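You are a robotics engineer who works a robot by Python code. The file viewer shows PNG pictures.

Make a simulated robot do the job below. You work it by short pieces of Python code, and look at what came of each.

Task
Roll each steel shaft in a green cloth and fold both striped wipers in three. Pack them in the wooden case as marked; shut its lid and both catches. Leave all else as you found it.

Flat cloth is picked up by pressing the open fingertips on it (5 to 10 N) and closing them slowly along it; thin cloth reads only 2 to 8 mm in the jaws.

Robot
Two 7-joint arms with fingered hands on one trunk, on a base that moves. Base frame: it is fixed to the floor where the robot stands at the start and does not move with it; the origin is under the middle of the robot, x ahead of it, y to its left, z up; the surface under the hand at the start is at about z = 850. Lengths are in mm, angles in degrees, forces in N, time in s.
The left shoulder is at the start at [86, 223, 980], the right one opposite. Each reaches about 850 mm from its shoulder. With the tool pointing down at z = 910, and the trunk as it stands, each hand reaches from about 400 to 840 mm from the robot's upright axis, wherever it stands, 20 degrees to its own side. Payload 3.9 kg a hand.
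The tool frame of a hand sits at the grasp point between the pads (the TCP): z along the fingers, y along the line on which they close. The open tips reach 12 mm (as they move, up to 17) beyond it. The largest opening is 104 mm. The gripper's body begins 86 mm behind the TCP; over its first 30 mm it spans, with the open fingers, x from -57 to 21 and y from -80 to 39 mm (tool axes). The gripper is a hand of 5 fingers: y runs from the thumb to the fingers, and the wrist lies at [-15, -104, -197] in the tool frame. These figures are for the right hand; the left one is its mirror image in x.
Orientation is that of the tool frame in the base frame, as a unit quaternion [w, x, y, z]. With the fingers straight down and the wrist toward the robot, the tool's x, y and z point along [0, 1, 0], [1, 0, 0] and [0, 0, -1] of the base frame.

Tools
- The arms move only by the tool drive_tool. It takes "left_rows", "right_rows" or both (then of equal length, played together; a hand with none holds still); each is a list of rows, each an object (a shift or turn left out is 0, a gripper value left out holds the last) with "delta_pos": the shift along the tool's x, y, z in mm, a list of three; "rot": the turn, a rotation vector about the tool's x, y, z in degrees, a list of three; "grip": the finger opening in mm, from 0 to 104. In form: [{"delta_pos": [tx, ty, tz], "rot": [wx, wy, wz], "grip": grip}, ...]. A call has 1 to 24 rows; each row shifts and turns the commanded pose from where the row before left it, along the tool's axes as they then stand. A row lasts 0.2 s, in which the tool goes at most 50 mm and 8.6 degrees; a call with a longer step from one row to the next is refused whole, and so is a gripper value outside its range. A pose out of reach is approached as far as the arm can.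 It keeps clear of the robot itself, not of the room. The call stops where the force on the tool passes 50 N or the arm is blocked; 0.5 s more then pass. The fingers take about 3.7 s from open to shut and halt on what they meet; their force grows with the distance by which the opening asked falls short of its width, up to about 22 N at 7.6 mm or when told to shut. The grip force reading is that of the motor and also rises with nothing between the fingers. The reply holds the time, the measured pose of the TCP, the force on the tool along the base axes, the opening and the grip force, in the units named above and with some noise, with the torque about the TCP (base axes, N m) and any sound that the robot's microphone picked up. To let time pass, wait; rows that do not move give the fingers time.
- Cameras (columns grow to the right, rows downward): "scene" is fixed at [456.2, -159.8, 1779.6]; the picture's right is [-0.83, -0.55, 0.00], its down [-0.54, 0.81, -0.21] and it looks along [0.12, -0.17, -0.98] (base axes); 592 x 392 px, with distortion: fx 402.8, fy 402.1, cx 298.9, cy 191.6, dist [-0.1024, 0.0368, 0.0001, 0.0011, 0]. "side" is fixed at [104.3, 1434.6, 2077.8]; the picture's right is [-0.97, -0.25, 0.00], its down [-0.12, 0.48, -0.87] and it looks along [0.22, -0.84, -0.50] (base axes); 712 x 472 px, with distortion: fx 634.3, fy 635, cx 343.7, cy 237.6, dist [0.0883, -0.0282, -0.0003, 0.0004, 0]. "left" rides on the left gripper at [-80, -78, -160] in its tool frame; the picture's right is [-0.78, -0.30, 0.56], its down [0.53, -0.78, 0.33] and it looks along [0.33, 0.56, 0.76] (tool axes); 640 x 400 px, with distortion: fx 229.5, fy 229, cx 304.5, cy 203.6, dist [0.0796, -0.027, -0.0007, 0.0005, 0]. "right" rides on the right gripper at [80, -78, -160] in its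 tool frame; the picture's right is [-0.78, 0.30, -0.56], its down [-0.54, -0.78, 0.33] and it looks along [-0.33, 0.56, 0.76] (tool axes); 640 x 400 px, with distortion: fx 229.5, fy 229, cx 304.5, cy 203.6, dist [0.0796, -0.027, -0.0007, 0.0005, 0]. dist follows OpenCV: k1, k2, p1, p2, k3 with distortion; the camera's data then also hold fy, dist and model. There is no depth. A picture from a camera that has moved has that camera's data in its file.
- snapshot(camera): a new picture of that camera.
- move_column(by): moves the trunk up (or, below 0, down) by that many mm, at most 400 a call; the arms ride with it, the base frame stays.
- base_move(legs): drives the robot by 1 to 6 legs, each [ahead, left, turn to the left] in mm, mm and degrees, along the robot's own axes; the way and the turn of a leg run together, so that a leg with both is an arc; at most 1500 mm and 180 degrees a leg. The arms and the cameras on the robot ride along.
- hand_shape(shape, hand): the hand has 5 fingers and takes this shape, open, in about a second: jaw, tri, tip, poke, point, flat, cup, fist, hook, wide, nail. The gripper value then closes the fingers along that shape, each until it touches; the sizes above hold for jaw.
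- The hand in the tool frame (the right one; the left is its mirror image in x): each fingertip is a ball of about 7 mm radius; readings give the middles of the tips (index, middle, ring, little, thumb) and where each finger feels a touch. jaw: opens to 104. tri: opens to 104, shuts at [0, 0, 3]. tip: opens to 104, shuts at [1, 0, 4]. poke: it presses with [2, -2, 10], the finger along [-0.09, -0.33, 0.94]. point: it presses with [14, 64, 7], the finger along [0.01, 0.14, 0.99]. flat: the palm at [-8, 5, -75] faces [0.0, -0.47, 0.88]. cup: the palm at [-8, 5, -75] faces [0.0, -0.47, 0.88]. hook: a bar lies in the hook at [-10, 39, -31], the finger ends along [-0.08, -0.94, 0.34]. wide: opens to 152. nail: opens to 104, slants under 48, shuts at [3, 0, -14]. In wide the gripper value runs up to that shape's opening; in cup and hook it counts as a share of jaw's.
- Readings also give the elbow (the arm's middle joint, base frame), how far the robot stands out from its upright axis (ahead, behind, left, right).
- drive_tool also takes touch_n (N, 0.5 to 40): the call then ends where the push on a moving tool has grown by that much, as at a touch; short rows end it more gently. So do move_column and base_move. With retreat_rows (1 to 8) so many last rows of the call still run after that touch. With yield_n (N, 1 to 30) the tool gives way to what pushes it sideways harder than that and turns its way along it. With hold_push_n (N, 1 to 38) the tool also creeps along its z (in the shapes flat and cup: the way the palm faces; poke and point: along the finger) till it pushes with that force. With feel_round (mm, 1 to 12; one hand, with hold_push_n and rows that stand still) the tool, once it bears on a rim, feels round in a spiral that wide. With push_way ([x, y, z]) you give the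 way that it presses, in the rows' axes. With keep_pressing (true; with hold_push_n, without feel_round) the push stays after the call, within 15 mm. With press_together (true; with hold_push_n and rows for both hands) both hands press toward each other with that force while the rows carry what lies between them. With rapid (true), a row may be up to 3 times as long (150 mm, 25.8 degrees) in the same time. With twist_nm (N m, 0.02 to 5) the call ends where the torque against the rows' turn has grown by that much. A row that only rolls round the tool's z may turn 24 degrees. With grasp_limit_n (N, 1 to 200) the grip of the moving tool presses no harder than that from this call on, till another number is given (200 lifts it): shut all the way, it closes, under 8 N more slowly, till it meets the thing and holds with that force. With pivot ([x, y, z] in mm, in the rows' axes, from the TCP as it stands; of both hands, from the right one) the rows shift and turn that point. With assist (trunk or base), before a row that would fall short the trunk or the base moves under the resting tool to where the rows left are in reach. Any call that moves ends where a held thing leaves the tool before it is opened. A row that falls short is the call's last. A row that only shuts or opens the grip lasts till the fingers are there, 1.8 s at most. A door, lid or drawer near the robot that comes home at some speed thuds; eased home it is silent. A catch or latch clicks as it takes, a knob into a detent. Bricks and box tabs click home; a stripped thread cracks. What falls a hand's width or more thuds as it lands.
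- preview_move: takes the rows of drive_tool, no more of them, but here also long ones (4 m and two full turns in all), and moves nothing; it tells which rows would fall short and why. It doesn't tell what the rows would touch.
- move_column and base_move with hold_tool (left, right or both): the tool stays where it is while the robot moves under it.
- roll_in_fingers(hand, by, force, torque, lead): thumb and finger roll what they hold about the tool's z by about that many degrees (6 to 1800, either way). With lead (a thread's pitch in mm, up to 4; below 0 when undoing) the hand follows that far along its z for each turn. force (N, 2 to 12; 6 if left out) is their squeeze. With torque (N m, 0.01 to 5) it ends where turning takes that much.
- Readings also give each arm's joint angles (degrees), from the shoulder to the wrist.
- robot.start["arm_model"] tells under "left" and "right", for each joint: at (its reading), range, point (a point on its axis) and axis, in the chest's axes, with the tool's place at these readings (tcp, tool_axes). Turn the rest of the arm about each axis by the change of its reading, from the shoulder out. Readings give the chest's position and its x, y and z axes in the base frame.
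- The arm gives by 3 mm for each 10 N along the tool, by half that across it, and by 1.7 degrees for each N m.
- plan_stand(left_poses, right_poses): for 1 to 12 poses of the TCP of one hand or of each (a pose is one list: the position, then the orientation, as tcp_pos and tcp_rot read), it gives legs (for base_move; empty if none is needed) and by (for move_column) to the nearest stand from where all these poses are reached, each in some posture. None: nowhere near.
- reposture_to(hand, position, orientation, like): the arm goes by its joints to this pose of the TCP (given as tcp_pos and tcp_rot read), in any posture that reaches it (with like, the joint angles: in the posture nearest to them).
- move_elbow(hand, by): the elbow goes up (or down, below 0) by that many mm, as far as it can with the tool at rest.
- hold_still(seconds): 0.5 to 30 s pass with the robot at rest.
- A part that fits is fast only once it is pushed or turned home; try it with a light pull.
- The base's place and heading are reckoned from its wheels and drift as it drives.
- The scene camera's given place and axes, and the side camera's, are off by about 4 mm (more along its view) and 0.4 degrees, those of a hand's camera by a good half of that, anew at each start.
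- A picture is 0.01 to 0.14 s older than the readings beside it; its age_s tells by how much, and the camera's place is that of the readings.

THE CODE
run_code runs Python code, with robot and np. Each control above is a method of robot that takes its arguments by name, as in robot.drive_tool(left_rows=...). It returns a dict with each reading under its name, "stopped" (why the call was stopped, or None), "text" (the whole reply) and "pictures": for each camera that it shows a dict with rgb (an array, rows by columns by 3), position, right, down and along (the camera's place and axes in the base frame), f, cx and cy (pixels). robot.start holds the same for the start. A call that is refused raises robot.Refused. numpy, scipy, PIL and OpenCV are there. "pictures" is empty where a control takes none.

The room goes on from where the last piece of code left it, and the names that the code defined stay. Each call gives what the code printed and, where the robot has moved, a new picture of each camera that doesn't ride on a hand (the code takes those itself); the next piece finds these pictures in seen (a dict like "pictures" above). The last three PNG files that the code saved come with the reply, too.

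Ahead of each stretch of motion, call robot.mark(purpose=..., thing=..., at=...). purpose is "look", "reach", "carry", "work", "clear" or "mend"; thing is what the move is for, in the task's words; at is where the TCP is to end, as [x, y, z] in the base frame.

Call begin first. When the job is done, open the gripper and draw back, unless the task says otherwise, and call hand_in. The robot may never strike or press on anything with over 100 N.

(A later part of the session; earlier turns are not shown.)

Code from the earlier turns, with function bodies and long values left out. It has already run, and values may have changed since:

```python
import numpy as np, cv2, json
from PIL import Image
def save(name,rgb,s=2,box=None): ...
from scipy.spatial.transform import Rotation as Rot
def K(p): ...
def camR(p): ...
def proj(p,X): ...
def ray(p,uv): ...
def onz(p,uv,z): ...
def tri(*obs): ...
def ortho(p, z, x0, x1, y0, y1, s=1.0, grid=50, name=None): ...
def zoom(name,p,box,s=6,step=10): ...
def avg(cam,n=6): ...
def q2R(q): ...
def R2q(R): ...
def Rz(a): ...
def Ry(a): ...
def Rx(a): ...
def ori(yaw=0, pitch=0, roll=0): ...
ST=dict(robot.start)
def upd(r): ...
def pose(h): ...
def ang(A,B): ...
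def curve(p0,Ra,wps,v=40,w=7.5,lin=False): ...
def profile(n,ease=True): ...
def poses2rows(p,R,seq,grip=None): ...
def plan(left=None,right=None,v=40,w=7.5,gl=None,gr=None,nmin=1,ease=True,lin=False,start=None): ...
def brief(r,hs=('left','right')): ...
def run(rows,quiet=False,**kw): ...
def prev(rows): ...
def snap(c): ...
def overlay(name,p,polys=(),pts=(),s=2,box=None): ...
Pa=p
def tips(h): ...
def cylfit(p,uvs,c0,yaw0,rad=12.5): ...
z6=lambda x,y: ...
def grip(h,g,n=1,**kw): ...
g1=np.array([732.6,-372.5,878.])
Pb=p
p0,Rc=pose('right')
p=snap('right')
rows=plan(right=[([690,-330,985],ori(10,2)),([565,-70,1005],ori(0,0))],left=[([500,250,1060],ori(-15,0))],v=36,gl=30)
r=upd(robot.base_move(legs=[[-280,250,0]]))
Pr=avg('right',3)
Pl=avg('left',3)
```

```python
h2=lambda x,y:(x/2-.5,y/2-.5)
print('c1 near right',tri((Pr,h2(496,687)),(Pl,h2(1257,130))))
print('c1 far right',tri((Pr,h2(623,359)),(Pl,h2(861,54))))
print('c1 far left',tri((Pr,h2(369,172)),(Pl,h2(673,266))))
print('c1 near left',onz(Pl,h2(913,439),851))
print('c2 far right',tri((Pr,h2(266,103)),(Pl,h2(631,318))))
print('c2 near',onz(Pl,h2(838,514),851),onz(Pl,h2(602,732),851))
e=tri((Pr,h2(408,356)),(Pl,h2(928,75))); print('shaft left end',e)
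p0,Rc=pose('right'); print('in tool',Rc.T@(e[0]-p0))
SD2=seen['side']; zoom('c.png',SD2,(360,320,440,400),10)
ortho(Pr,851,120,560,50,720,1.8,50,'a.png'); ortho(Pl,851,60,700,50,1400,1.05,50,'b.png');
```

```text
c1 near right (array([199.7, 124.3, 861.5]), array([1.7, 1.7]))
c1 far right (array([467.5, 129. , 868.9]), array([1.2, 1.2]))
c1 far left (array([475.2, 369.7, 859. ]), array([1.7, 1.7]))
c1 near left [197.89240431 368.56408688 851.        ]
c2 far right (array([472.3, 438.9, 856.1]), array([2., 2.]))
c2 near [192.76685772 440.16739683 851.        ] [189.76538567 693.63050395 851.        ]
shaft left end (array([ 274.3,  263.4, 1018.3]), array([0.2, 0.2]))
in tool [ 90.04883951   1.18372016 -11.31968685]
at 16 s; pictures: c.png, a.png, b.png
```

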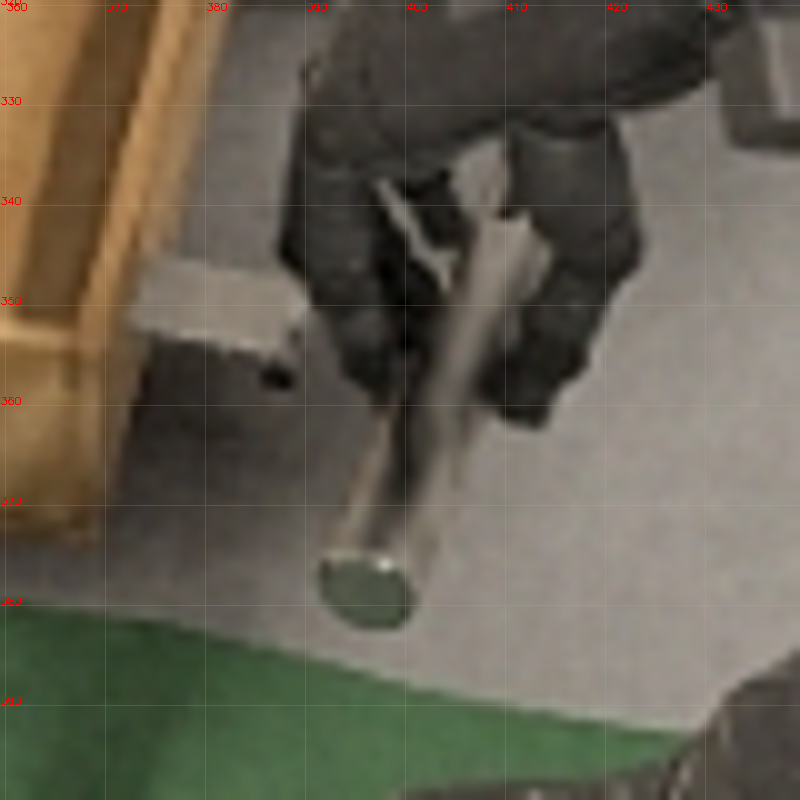

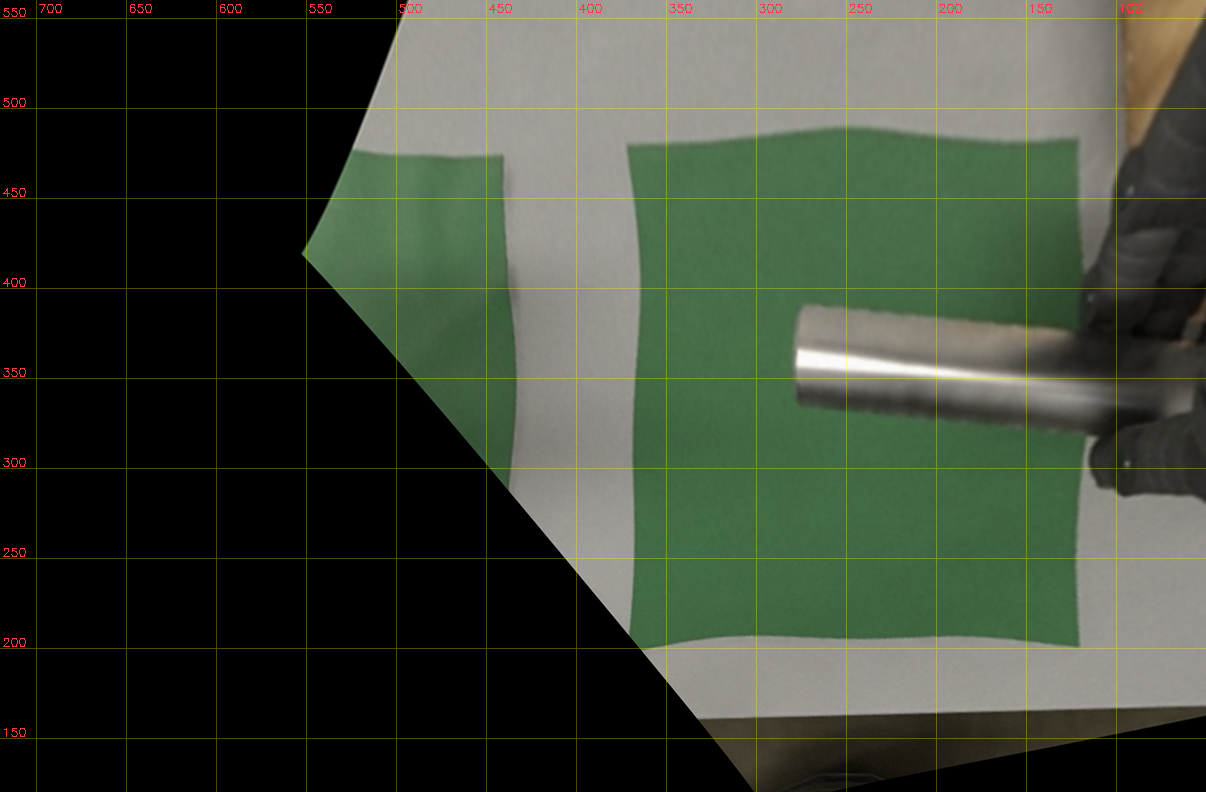

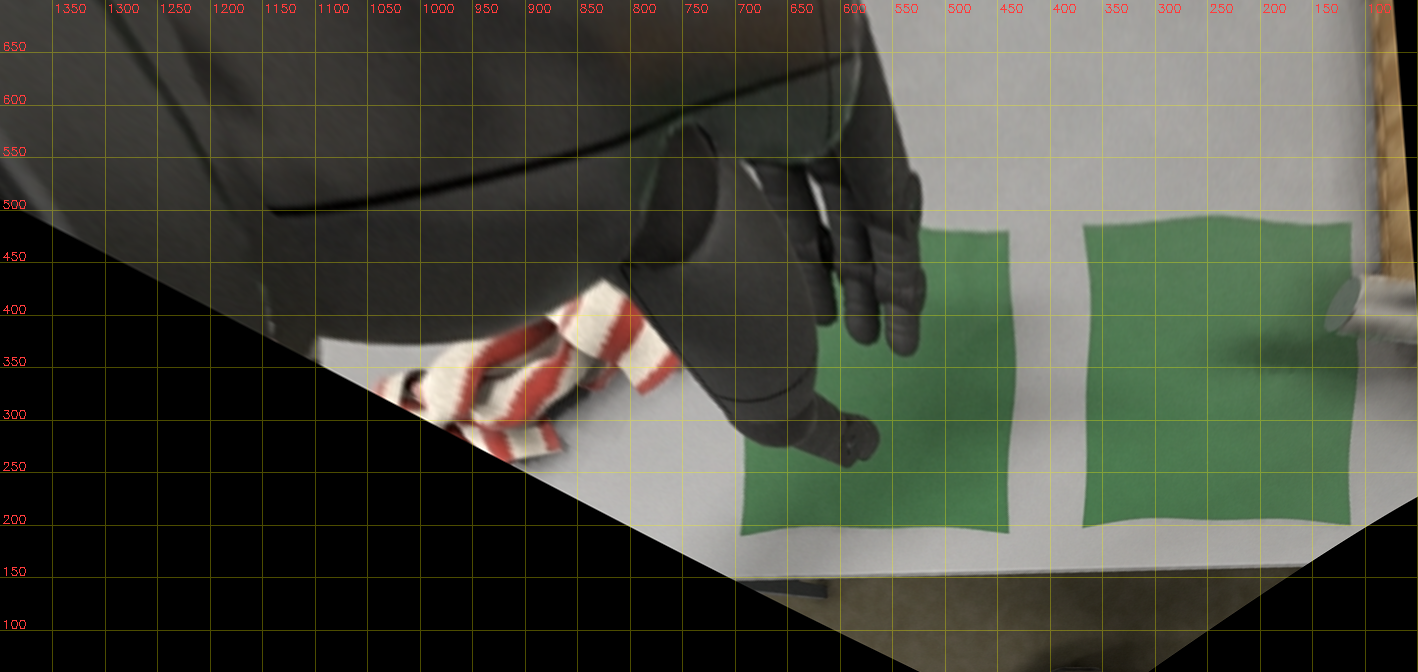

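```python
robot.mark(purpose='carry',thing='steel shaft',at=[297,245,863])
r=run(plan(right=[([295,238,930],ori(2,0)),([297,245,876],ori(2.5,0))],v=32))
r=run({'right_rows':[{'delta_pos':[0,0,3]}]*7},touch_n=2.5)
print(ST['right_fingertips'])
p=snap('right'); save('a.png',p['rgb'],2)
```

```text
t 18.2 stopped: None base [-288.8, 242.0, -0.2] trunk [-115.0, 277.0]
  right [297.5, 245.3, 875.6] ypr [2.6 0.  0.2] F [0.2, 0.4, -6.0] T [-0.08, 0.03, -0.02] w 9.0 gf 22.3 j [122.  18. -94.  95.  70. -80.  77.] el [98.0, -65.0, 1070.0]
   | right_touch: [[5.7, 6.2, 1.1], [-7.8, 4.3, 2.0], [-27.7, 3.8, -1.5], [-42.6, 2.4, -10.5], [-0.3, -16.3, -0.5]]
   | right joints allow a turn about the tool's z of: [100.0, -140.0]
t 20.1 stopped: stopped in row 7 (right hand): the force on the tool changed by as much as was asked; the commanded pose now lies on the row's line, as far along as the tool got base [-288.8, 242.0, -0.2] trunk [-115.0, 277.0]
  right [297.6, 244.8, 863.2] ypr [ 2.6 -0.   0. ] F [-0.2, 0.0, -3.6] T [-0.07, -0.07, -0.02] w 7.4 gf 21.5 j [121.  18. -94.  96.  68. -80.  78.] el [100.0, -65.0, 1063.0]
   | right_touch: [[7.3, 7.0, 0.5], [-8.9, 3.8, 1.7], [-26.7, 2.3, -0.9], [-42.7, 0.3, -10.9], [0.7, -16.8, -1.3]]
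   | right joints allow a turn about the tool's z of: [100.0, -140.0]
[[5.9, 9.5, 5.1], [-9.8, 6.4, 4.3], [-27.8, 7.5, 0.3], [-42.5, 5.1, -13.1], [1.5, -20.5, 3.2]]
at 20 s; pictures: scene, side, a.png
```

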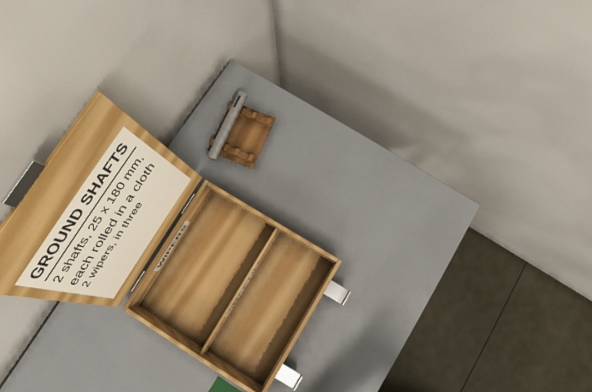

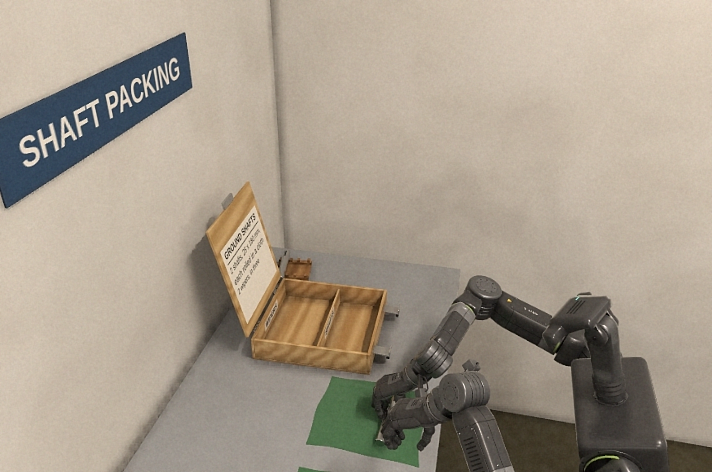

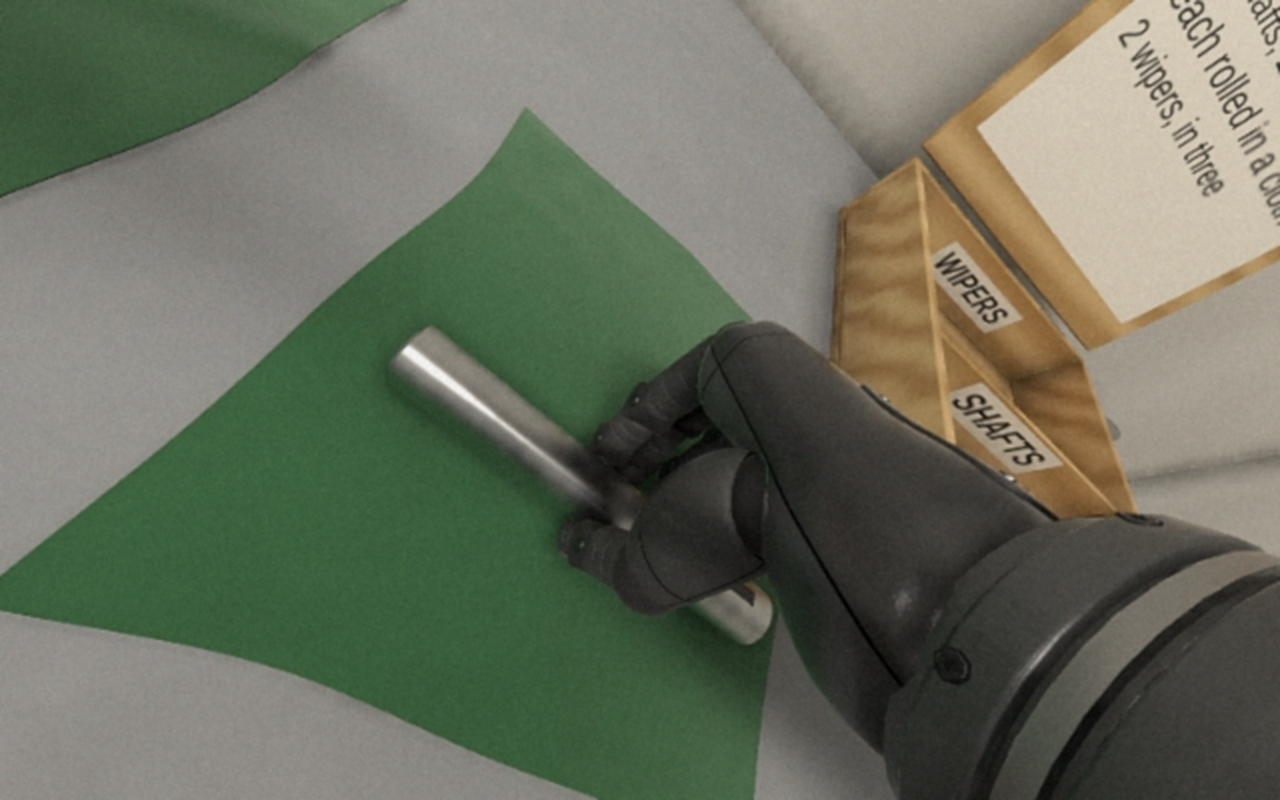

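```python
robot.mark(purpose='clear',thing='steel shaft',at=[297,245,864])
r=run({'right_rows':[{'delta_pos':[0,0,-1.0],'grip':12},{'grip':20},{'grip':27},{'grip':32},{}]})
print(ST['right_fingertips'])
p=snap('right'); pl=snap('left')
ortho(p,864.5,150,520,80,420,2.5,50,'a.png'); ortho(pl,864.5,150,520,80,420,2.5,50,'b.png');
```

```text
t 21.9 stopped: None base [-288.8, 242.0, -0.2] trunk [-115.0, 277.0]
  right [297.4, 245.0, 864.1] ypr [2.6 0.  0.2] F [0.2, 0.8, 0.2] T [-0.12, 0.04, -0.05] w 32.9 gf 0.0 j [121.  18. -94.  96.  68. -80.  77.] el [100.0, -66.0, 1063.0]
   | left_mean force: [0.28, -0.3, 0.01]
   | right_mean force: [0.07, 0.97, -0.2]
   | right joints allow a turn about the tool's z of: [100.0, -140.0]
[[6.5, 24.0, 4.0], [-10.8, 22.7, 2.6], [-28.1, 24.6, -0.4], [-42.2, 25.1, -11.5], [-1.2, -24.6, 3.2]]
at 22 s; pictures: scene, side, a.png, b.png
```

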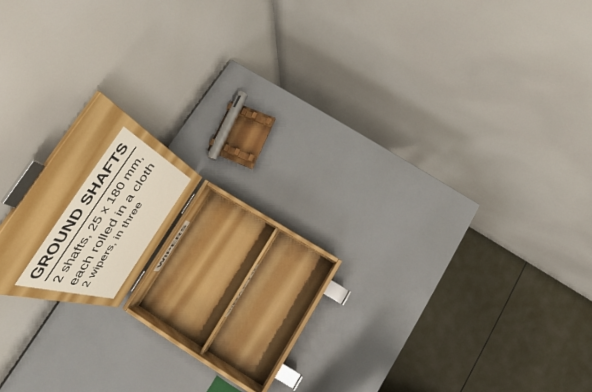

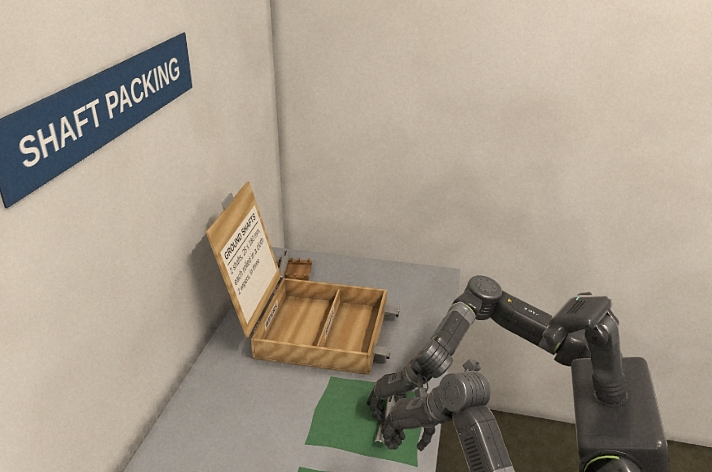

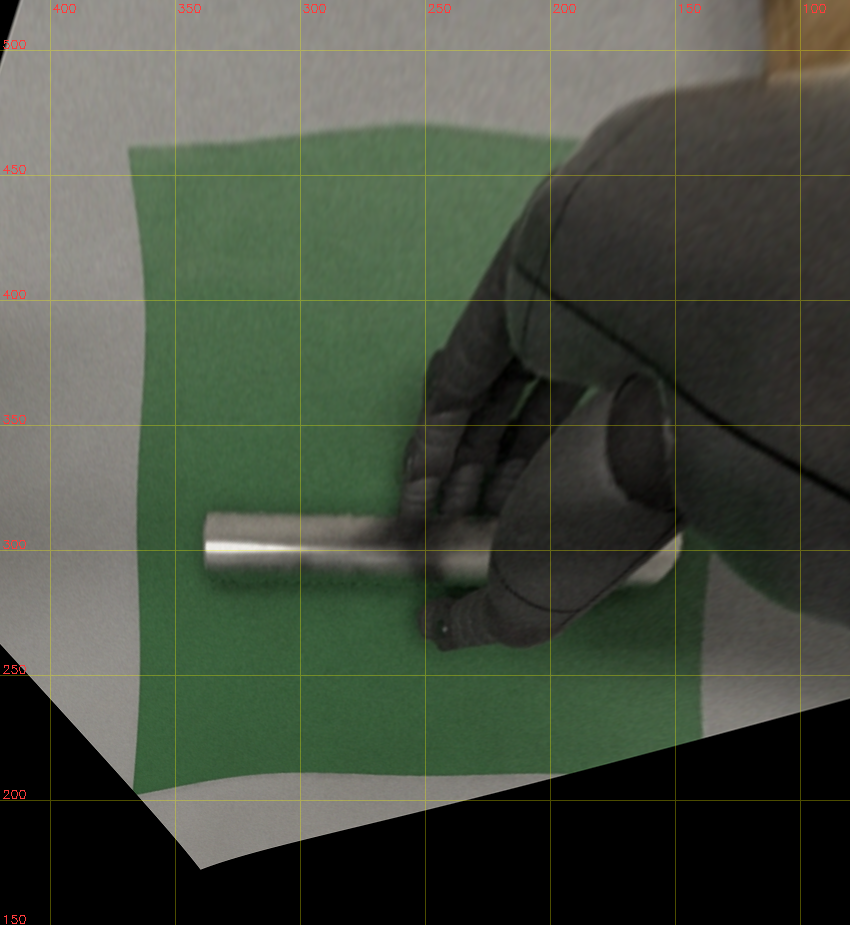

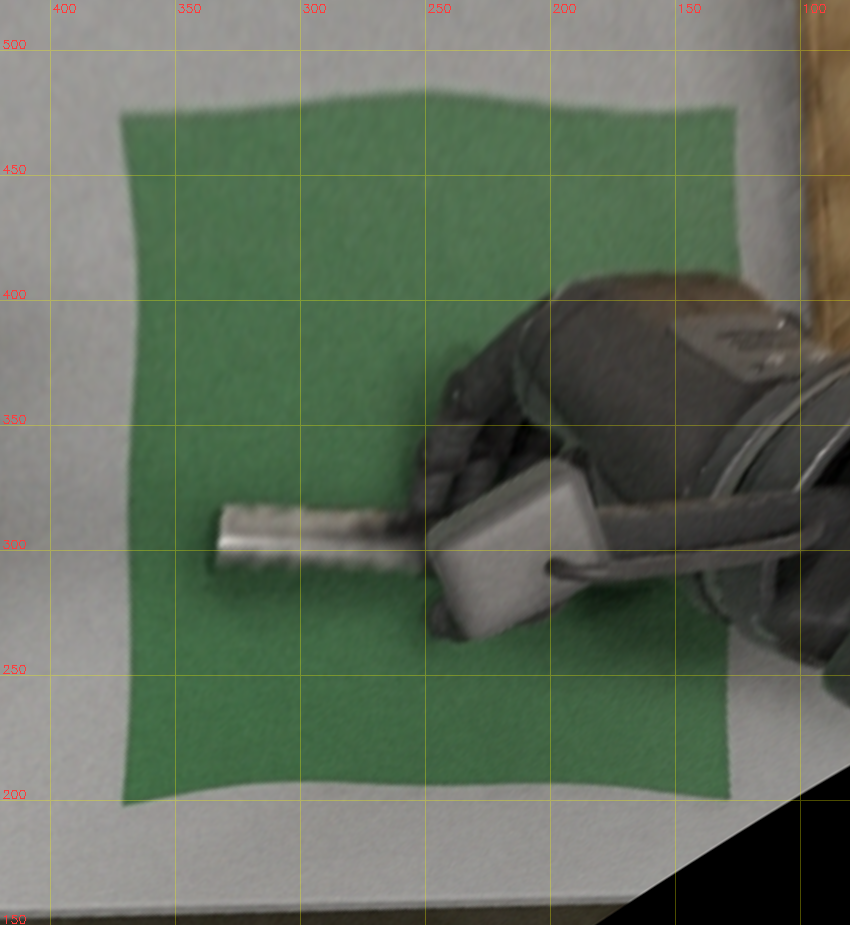

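```python
robot.mark(purpose='reach',thing='green cloth',at=[236,150,863])
p0,Rc=pose('right')
rows=plan(right=[(p0+[0,0,34],Rc),([268,195,912],ori(8,0)),([238,152,893],ori(12,0)),([236,150,873],ori(12,0))],
          left=[([225,450,990],ori(-13,0)),([234,352,900],ori(-12,0)),([235,340,873],ori(-12,0))],v=34,gl=36,gr=36)
prev(rows)
def trace(rows):
    out={}
    for k,v in rows.items():
        p,R=pose(k[:-5]); o=[]
        for x in v:
            p=p+R@np.array(x.get('delta_pos',[0,0,0])); R=R@Rot.from_rotvec(np.radians(x.get('rot',[0,0,0]))).as_matrix(); o.append((p,R))
        out[k[:-5]]=o
    return out
def camgap(rows):
    t=trace(rows)
    return [int(np.linalg.norm((a[0]+a[1]@[-80,-78,-160])-(b[0]+b[1]@[80,-78,-160]))) for a,b in zip(t['left'],t['right'])]
print(camgap(rows)); print([tuple(x[0].round()) for x in trace(rows)['right']])
```

```text
10 rows: every row is in reach
left fingertips at the last pose, as now bent (base frame): [[255.0, 330.0, 869.0], [259.0, 346.0, 869.0], [263.0, 362.0, 873.0], [268.0, 377.0, 885.0], [214.0, 345.0, 870.0]]
right fingertips at the last pose, as now bent (base frame): [[258.0, 161.0, 869.0], [261.0, 144.0, 870.0], [265.0, 128.0, 873.0], [269.0, 114.0, 885.0], [213.0, 144.0, 870.0]]
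[232, 195, 157, 133, 112, 96, 83, 76, 68, 65]
[(np.float64(297.0), np.float64(245.0), np.float64(873.0)), (np.float64(297.0), np.float64(245.0), np.float64(889.0)), (np.float64(293.0), np.float64(237.0), np.float64(905.0)), (np.float64(282.0), np.float64(219.0), np.float64(910.0)), (np.float64(272.0), np.float64(201.0), np.float64(912.0)), (np.float64(260.0), np.float64(183.0), np.float64(911.0)), (np.float64(249.0), np.float64(166.0), np.float64(905.0)), (np.float64(238.0), np.float64(152.0), np.float64(894.0)), (np.float64(236.0), np.float64(150.0), np.float64(879.0)), (np.float64(236.0), np.float64(150.0), np.float64(873.0))]
at 22 s; pictures: scene, side
```

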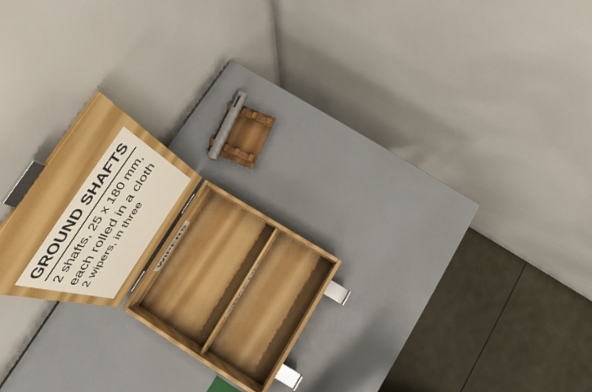

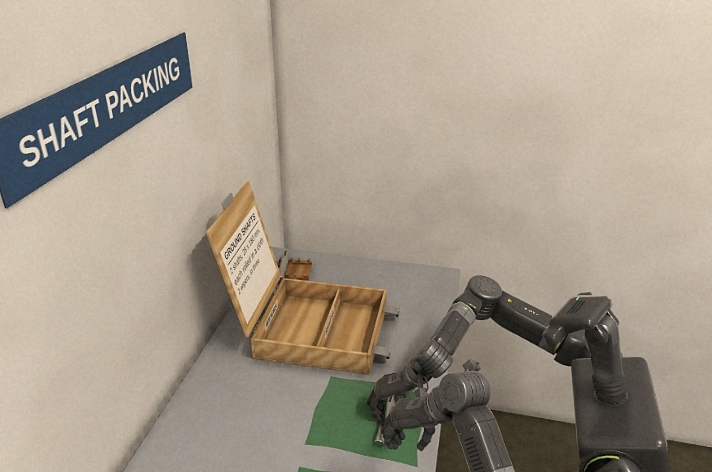

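```python
rows=plan(right=[(p0+[0,0,34],Rc),([268,195,912],ori(10,0)),([238,150,893],ori(16,0)),([237,148,869],ori(16,0))],
          left=[([225,450,990],ori(-15,0)),([234,354,900],ori(-16,0)),([235,342,869],ori(-16,0))],v=32,gl=36,gr=36)
print(camgap(rows))
r=run(rows)
p=snap('right'); pl=snap('left')
overlay('a.png',p,pts=tips('right'),s=2); overlay('b.png',pl,pts=tips('left'),s=2);
```

```text
[232, 195, 159, 137, 119, 105, 96, 92, 85, 83]
t 25.0 stopped: None base [-288.8, 242.0, -0.2] trunk [-115.0, 277.0]
  left [235.3, 342.2, 869.1] ypr [-16.   -0.3  -0. ] F [0.1, -0.1, 0.1] T [0.02, 0.02, 0.02] w 36.3 gf 0.0 j [ 116.   42.  -85.  117. -110.   78. -119.] el [46.0, 671.0, 1028.0]
  right [237.2, 148.2, 869.3] ypr [16.   0.2  0.1] F [-0.3, 0.2, 0.6] T [-0.06, 0.0, -0.02] w 36.6 gf 0.1 j [120.  42. -91. 117.  71. -75.  63.] el [43.0, -183.0, 1047.0]
   | left joints allow a turn about the tool's z of: [30.0, -320.0]
   | right joints allow a turn about the tool's z of: [150.0, -200.0]
at 25 s; pictures: scene, side, a.png, b.png
```

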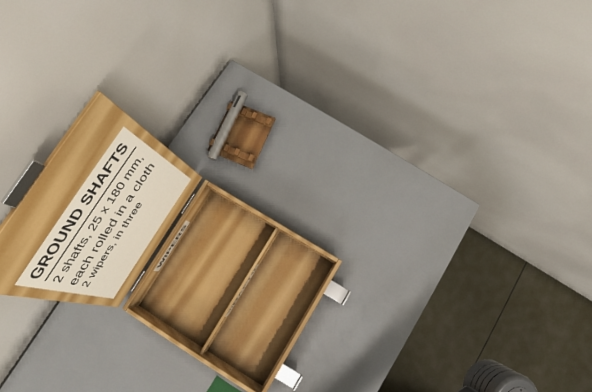

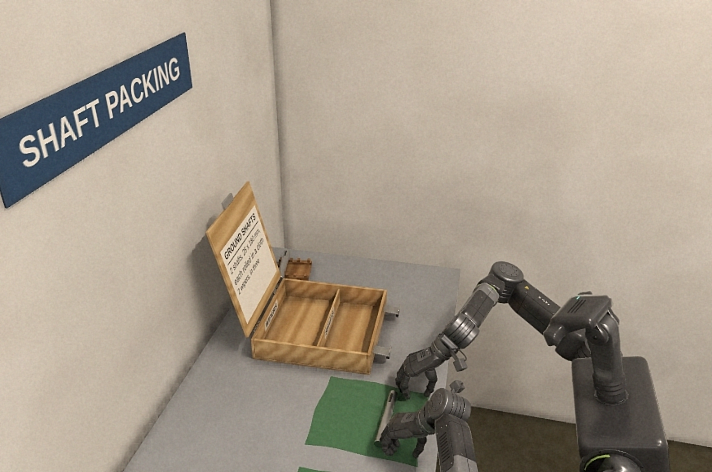

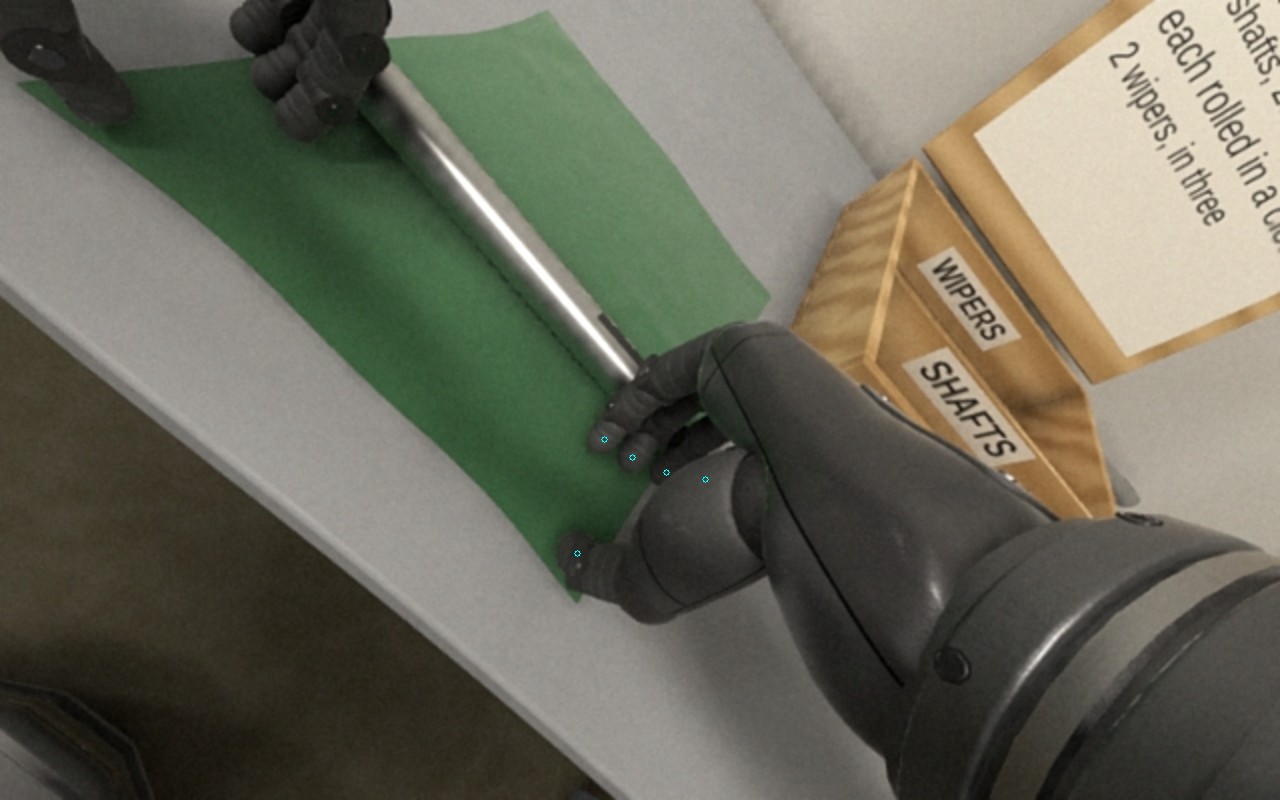

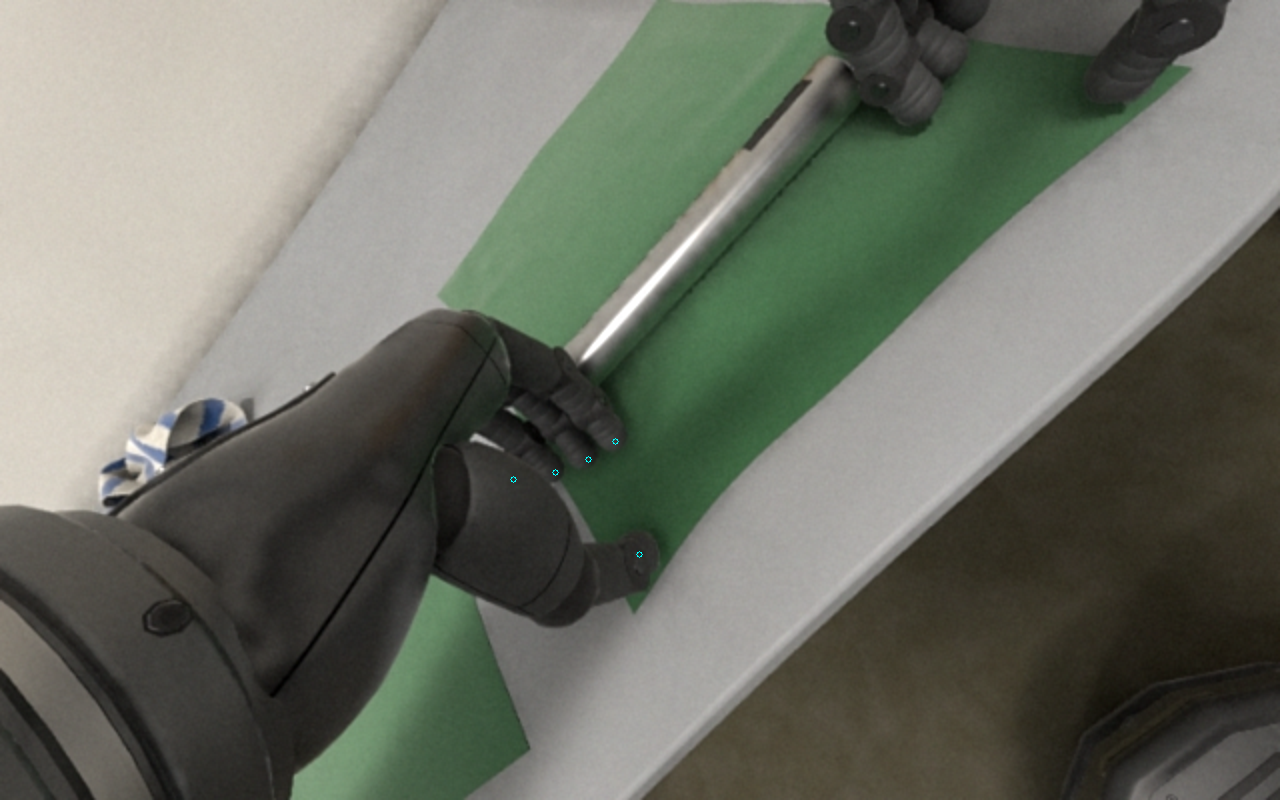

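```python
robot.mark(purpose='reach',thing='green cloth',at=[250,152,862])
dn=[{'delta_pos':[0,0,3]},{'delta_pos':[0,0,2]},{},{},{},{}]
r=run({'left_rows':dn,'right_rows':dn},hold_push_n=6)
print(ST['left_fingertips'],ST['right_fingertips'])
```

```text
t 26.8 stopped: None base [-288.8, 242.0, -0.2] trunk [-115.0, 277.0]
  left [235.7, 341.8, 862.4] ypr [-15.8  -0.1  -0.1] F [-0.9, 0.7, 7.2] T [0.04, 0.09, 0.01] w 35.6 gf 0.0 j [ 115.   42.  -85.  117. -111.   78. -118.] el [47.0, 672.0, 1023.0]
  right [237.4, 148.1, 862.8] ypr [16.   0.2 -0. ] F [0.2, 0.1, 7.2] T [-0.12, 0.01, -0.05] w 34.0 gf 0.1 j [119.  42. -91. 117.  70. -74.  63.] el [45.0, -182.0, 1043.0]
   | left_mean force: [-0.27, 0.45, 8.07]
   | left_touch: [-, -, -, -, [-4.0, -30.4, 12.1]]
   | right_mean force: [0.35, 0.2, 7.72]
   | left joints allow a turn about the tool's z of: [30.0, -320.0]
   | right joints allow a turn about the tool's z of: [150.0, -200.0]
[[-7.1, 25.3, 3.7], [10.8, 25.2, 4.7], [26.7, 25.7, -0.7], [42.1, 28.2, -11.8], [1.1, -25.3, 3.6]] [[6.1, 24.6, 4.4], [-10.9, 24.9, 3.4], [-28.5, 26.0, -0.1], [-42.3, 27.0, -12.0], [0.1, -25.3, 2.9]]
at 27 s; pictures: scene, side
```

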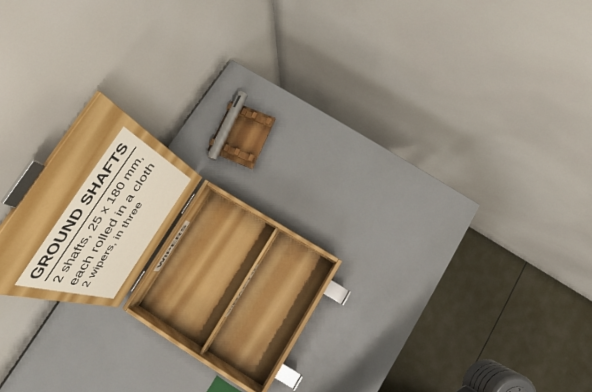

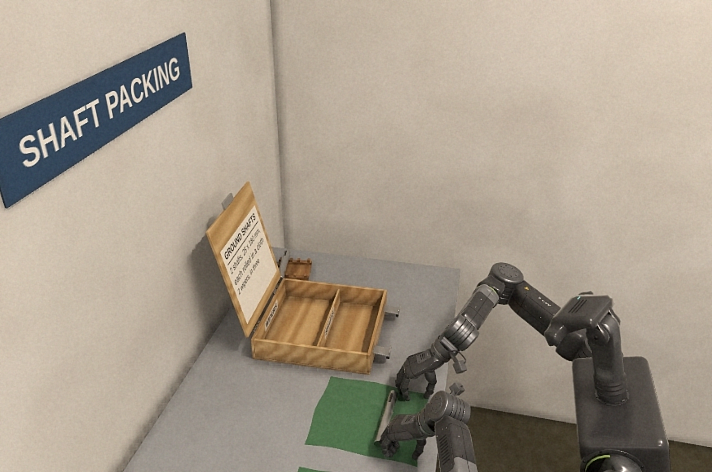

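```python
cl=[{'delta_pos':[0,1.7,0],'grip':g} for g in (32,28,24,20,16,12,8,4,0)]+[{},{},{}]
r=run({'left_rows':cl,'right_rows':cl},hold_push_n=6)
print(ST['left_fingertips'],ST['right_fingertips'])
p=snap('right'); pl=snap('left')
save('a.png',p['rgb'],2); save('b.png',pl['rgb'],2)
```

```text
t 28.2 stopped: stopped in row 5 (right hand): the held thing left the tool; the commanded pose is now the measured one base [-288.9, 242.0, -0.2] trunk [-115.0, 276.0]
  left [240.2, 340.2, 861.7] ypr [-16.  -0.   0.] F [0.5, -0.7, 1.4] T [0.06, -0.07, 0.03] w 15.2 gf 11.4 j [ 115.   42.  -86.  117. -111.   78. -118.] el [48.0, 669.0, 1023.1]
  right [243.5, 149.3, 861.2] ypr [16.  -0.  -0.2] F [0.8, 0.0, 1.9] T [0.01, 0.03, 0.02] w 12.4 gf 19.7 j [119.  41. -91. 116.  70. -74.  63.] el [47.0, -180.0, 1042.0]
   | left joints allow a turn about the tool's z of: [30.0, -320.0]
   | right joints allow a turn about the tool's z of: [150.0, -200.0]
[[-5.8, 12.3, 3.5], [11.9, 15.7, 2.9], [27.5, 12.7, 0.0], [43.3, 14.0, -12.5], [-1.3, -6.7, 0.6]] [[5.3, 9.5, 1.5], [-11.6, 14.1, 3.3], [-28.0, 12.3, -0.2], [-43.2, 14.5, -11.5], [1.1, -4.4, -0.1]]
at 28 s; pictures: scene, side, a.png, b.png
```

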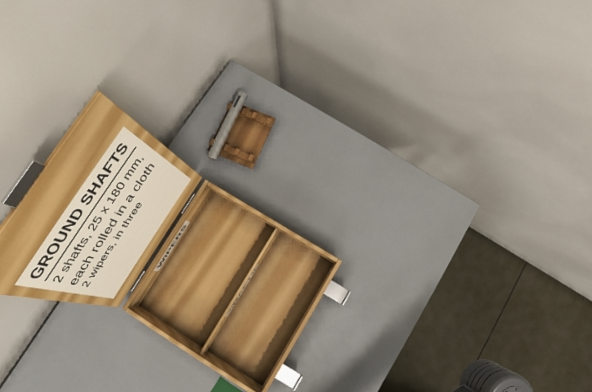

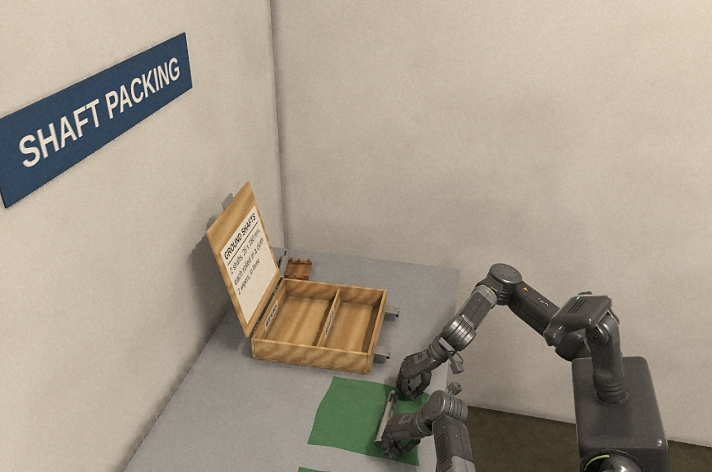

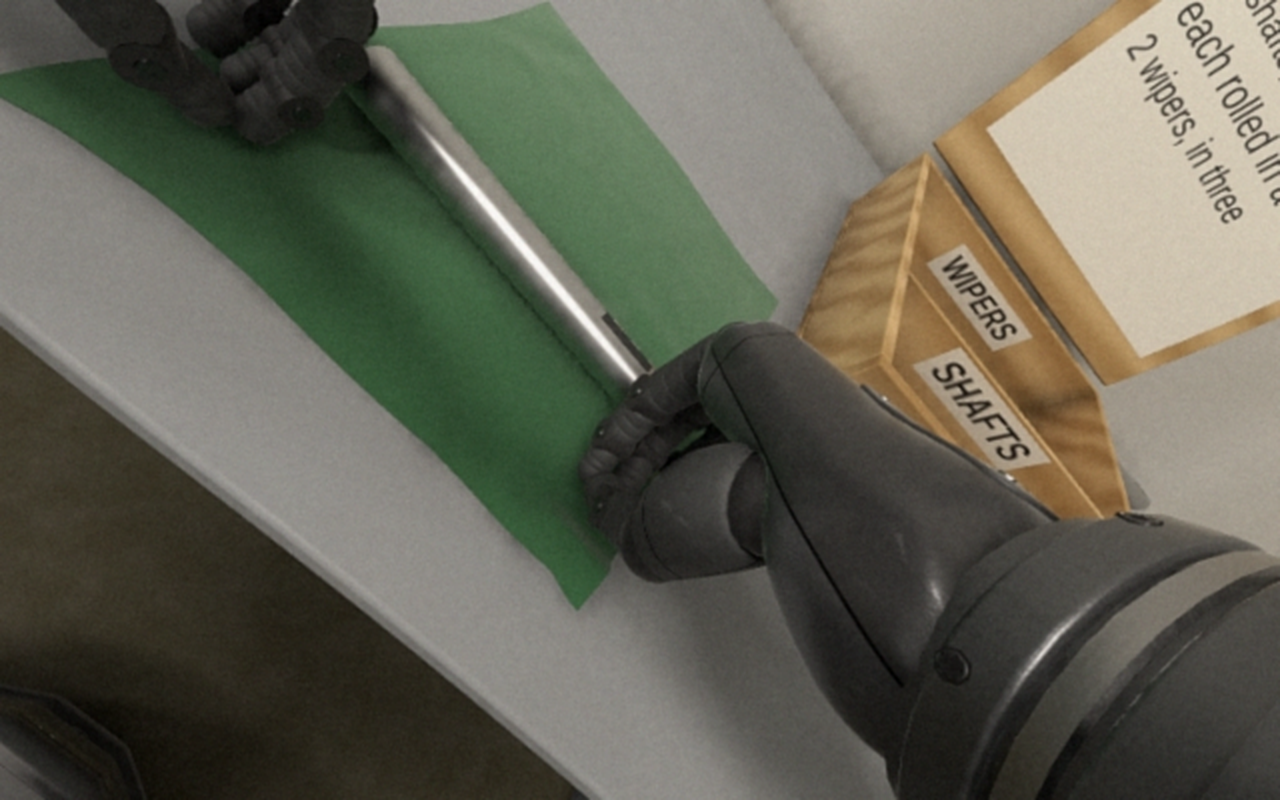

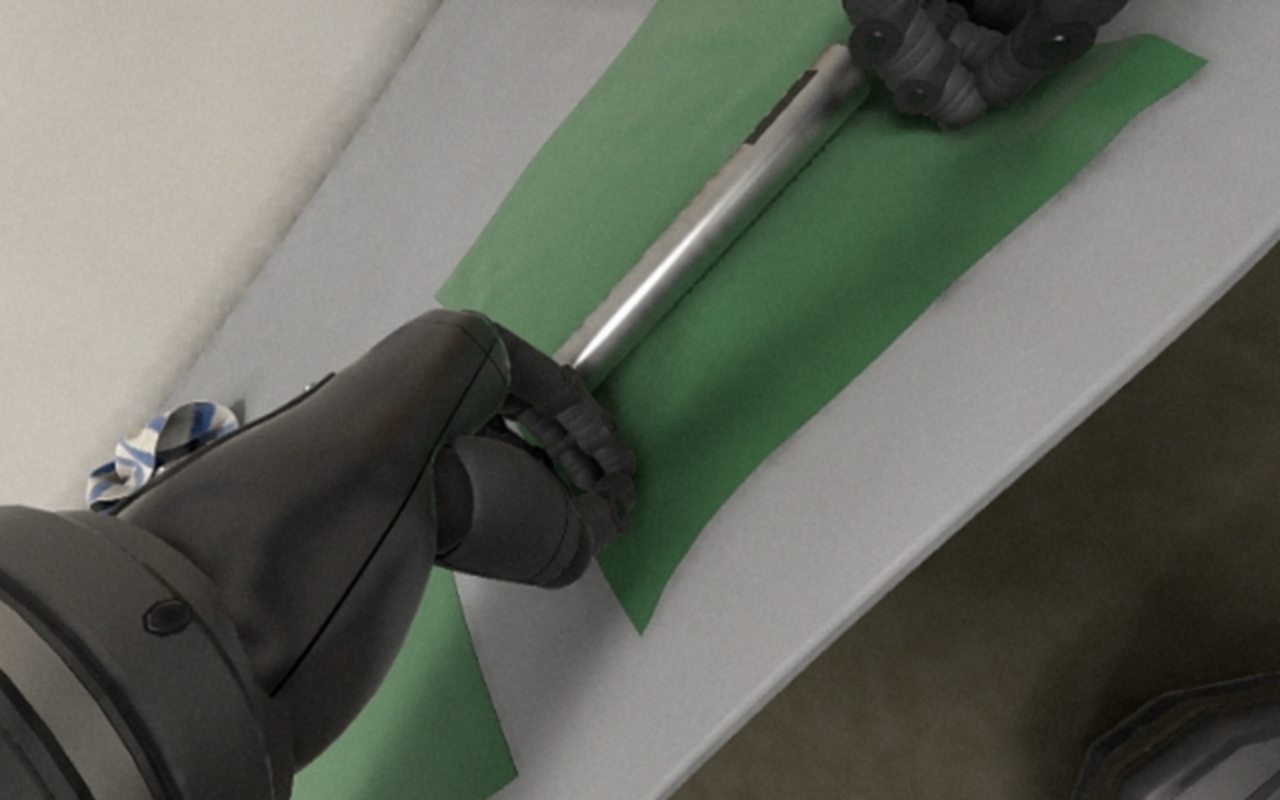

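```python
p=avg('right',6); pl=avg('left',6)
def enh(name,p,box,s=5,gain=2.2):
    im=np.asarray(p['rgb']).astype(float)[box[1]:box[3],box[0]:box[2]]
    im=255*np.clip(im/255*gain,0,1)**.8
    Image.fromarray(im.astype(np.uint8)).resize((im.shape[1]*s,im.shape[0]*s),Image.BICUBIC).save(name)
enh('a.png',pl,(400,0,640,160),5); enh('b.png',p,(0,0,240,160),5)
ortho(pl,852,150,520,80,420,2.5,50,'c.png');
print(robot.snapshot(camera='left')['text'])
```

```text
taken
at 28 s; pictures: a.png, b.png, c.png
```

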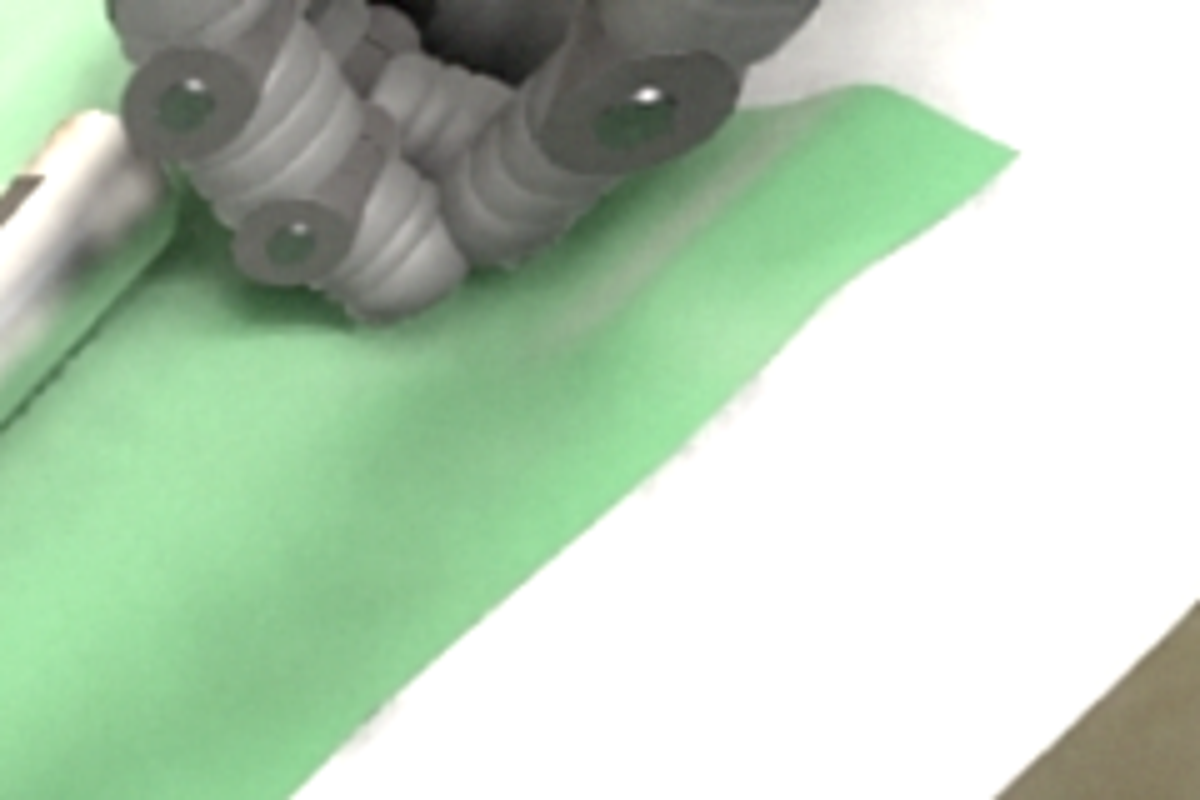

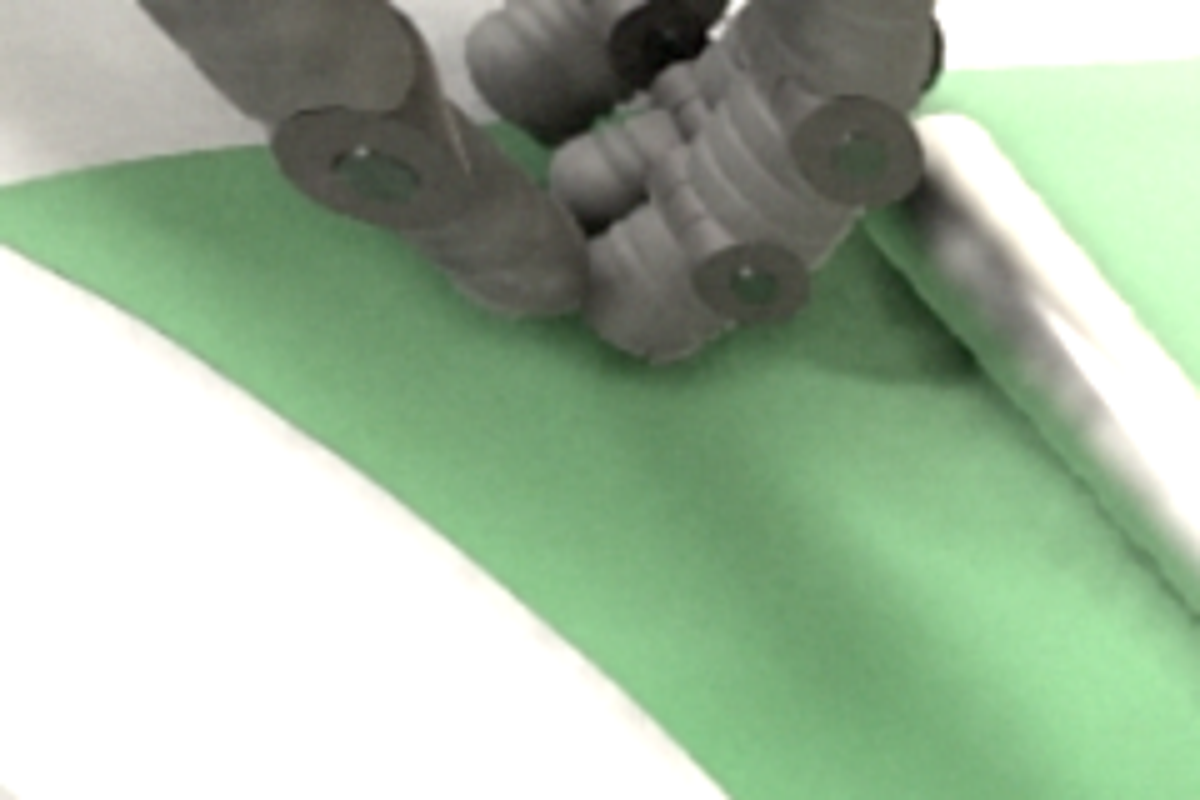

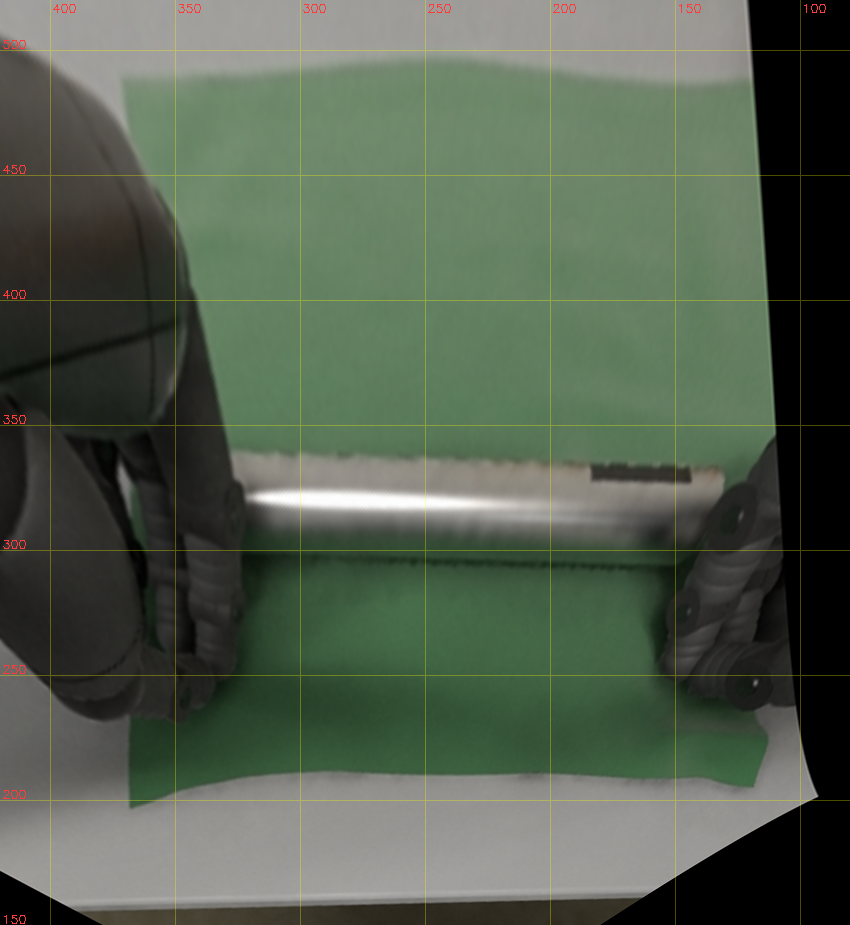

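```python
a=ortho(p,852,170,290,90,230,5,10); b=ortho(pl,852,170,290,270,410,5,10)
Image.fromarray(np.hstack([b,a])).save('a.png')
```

```text
at 28 s; pictures: a.png
```

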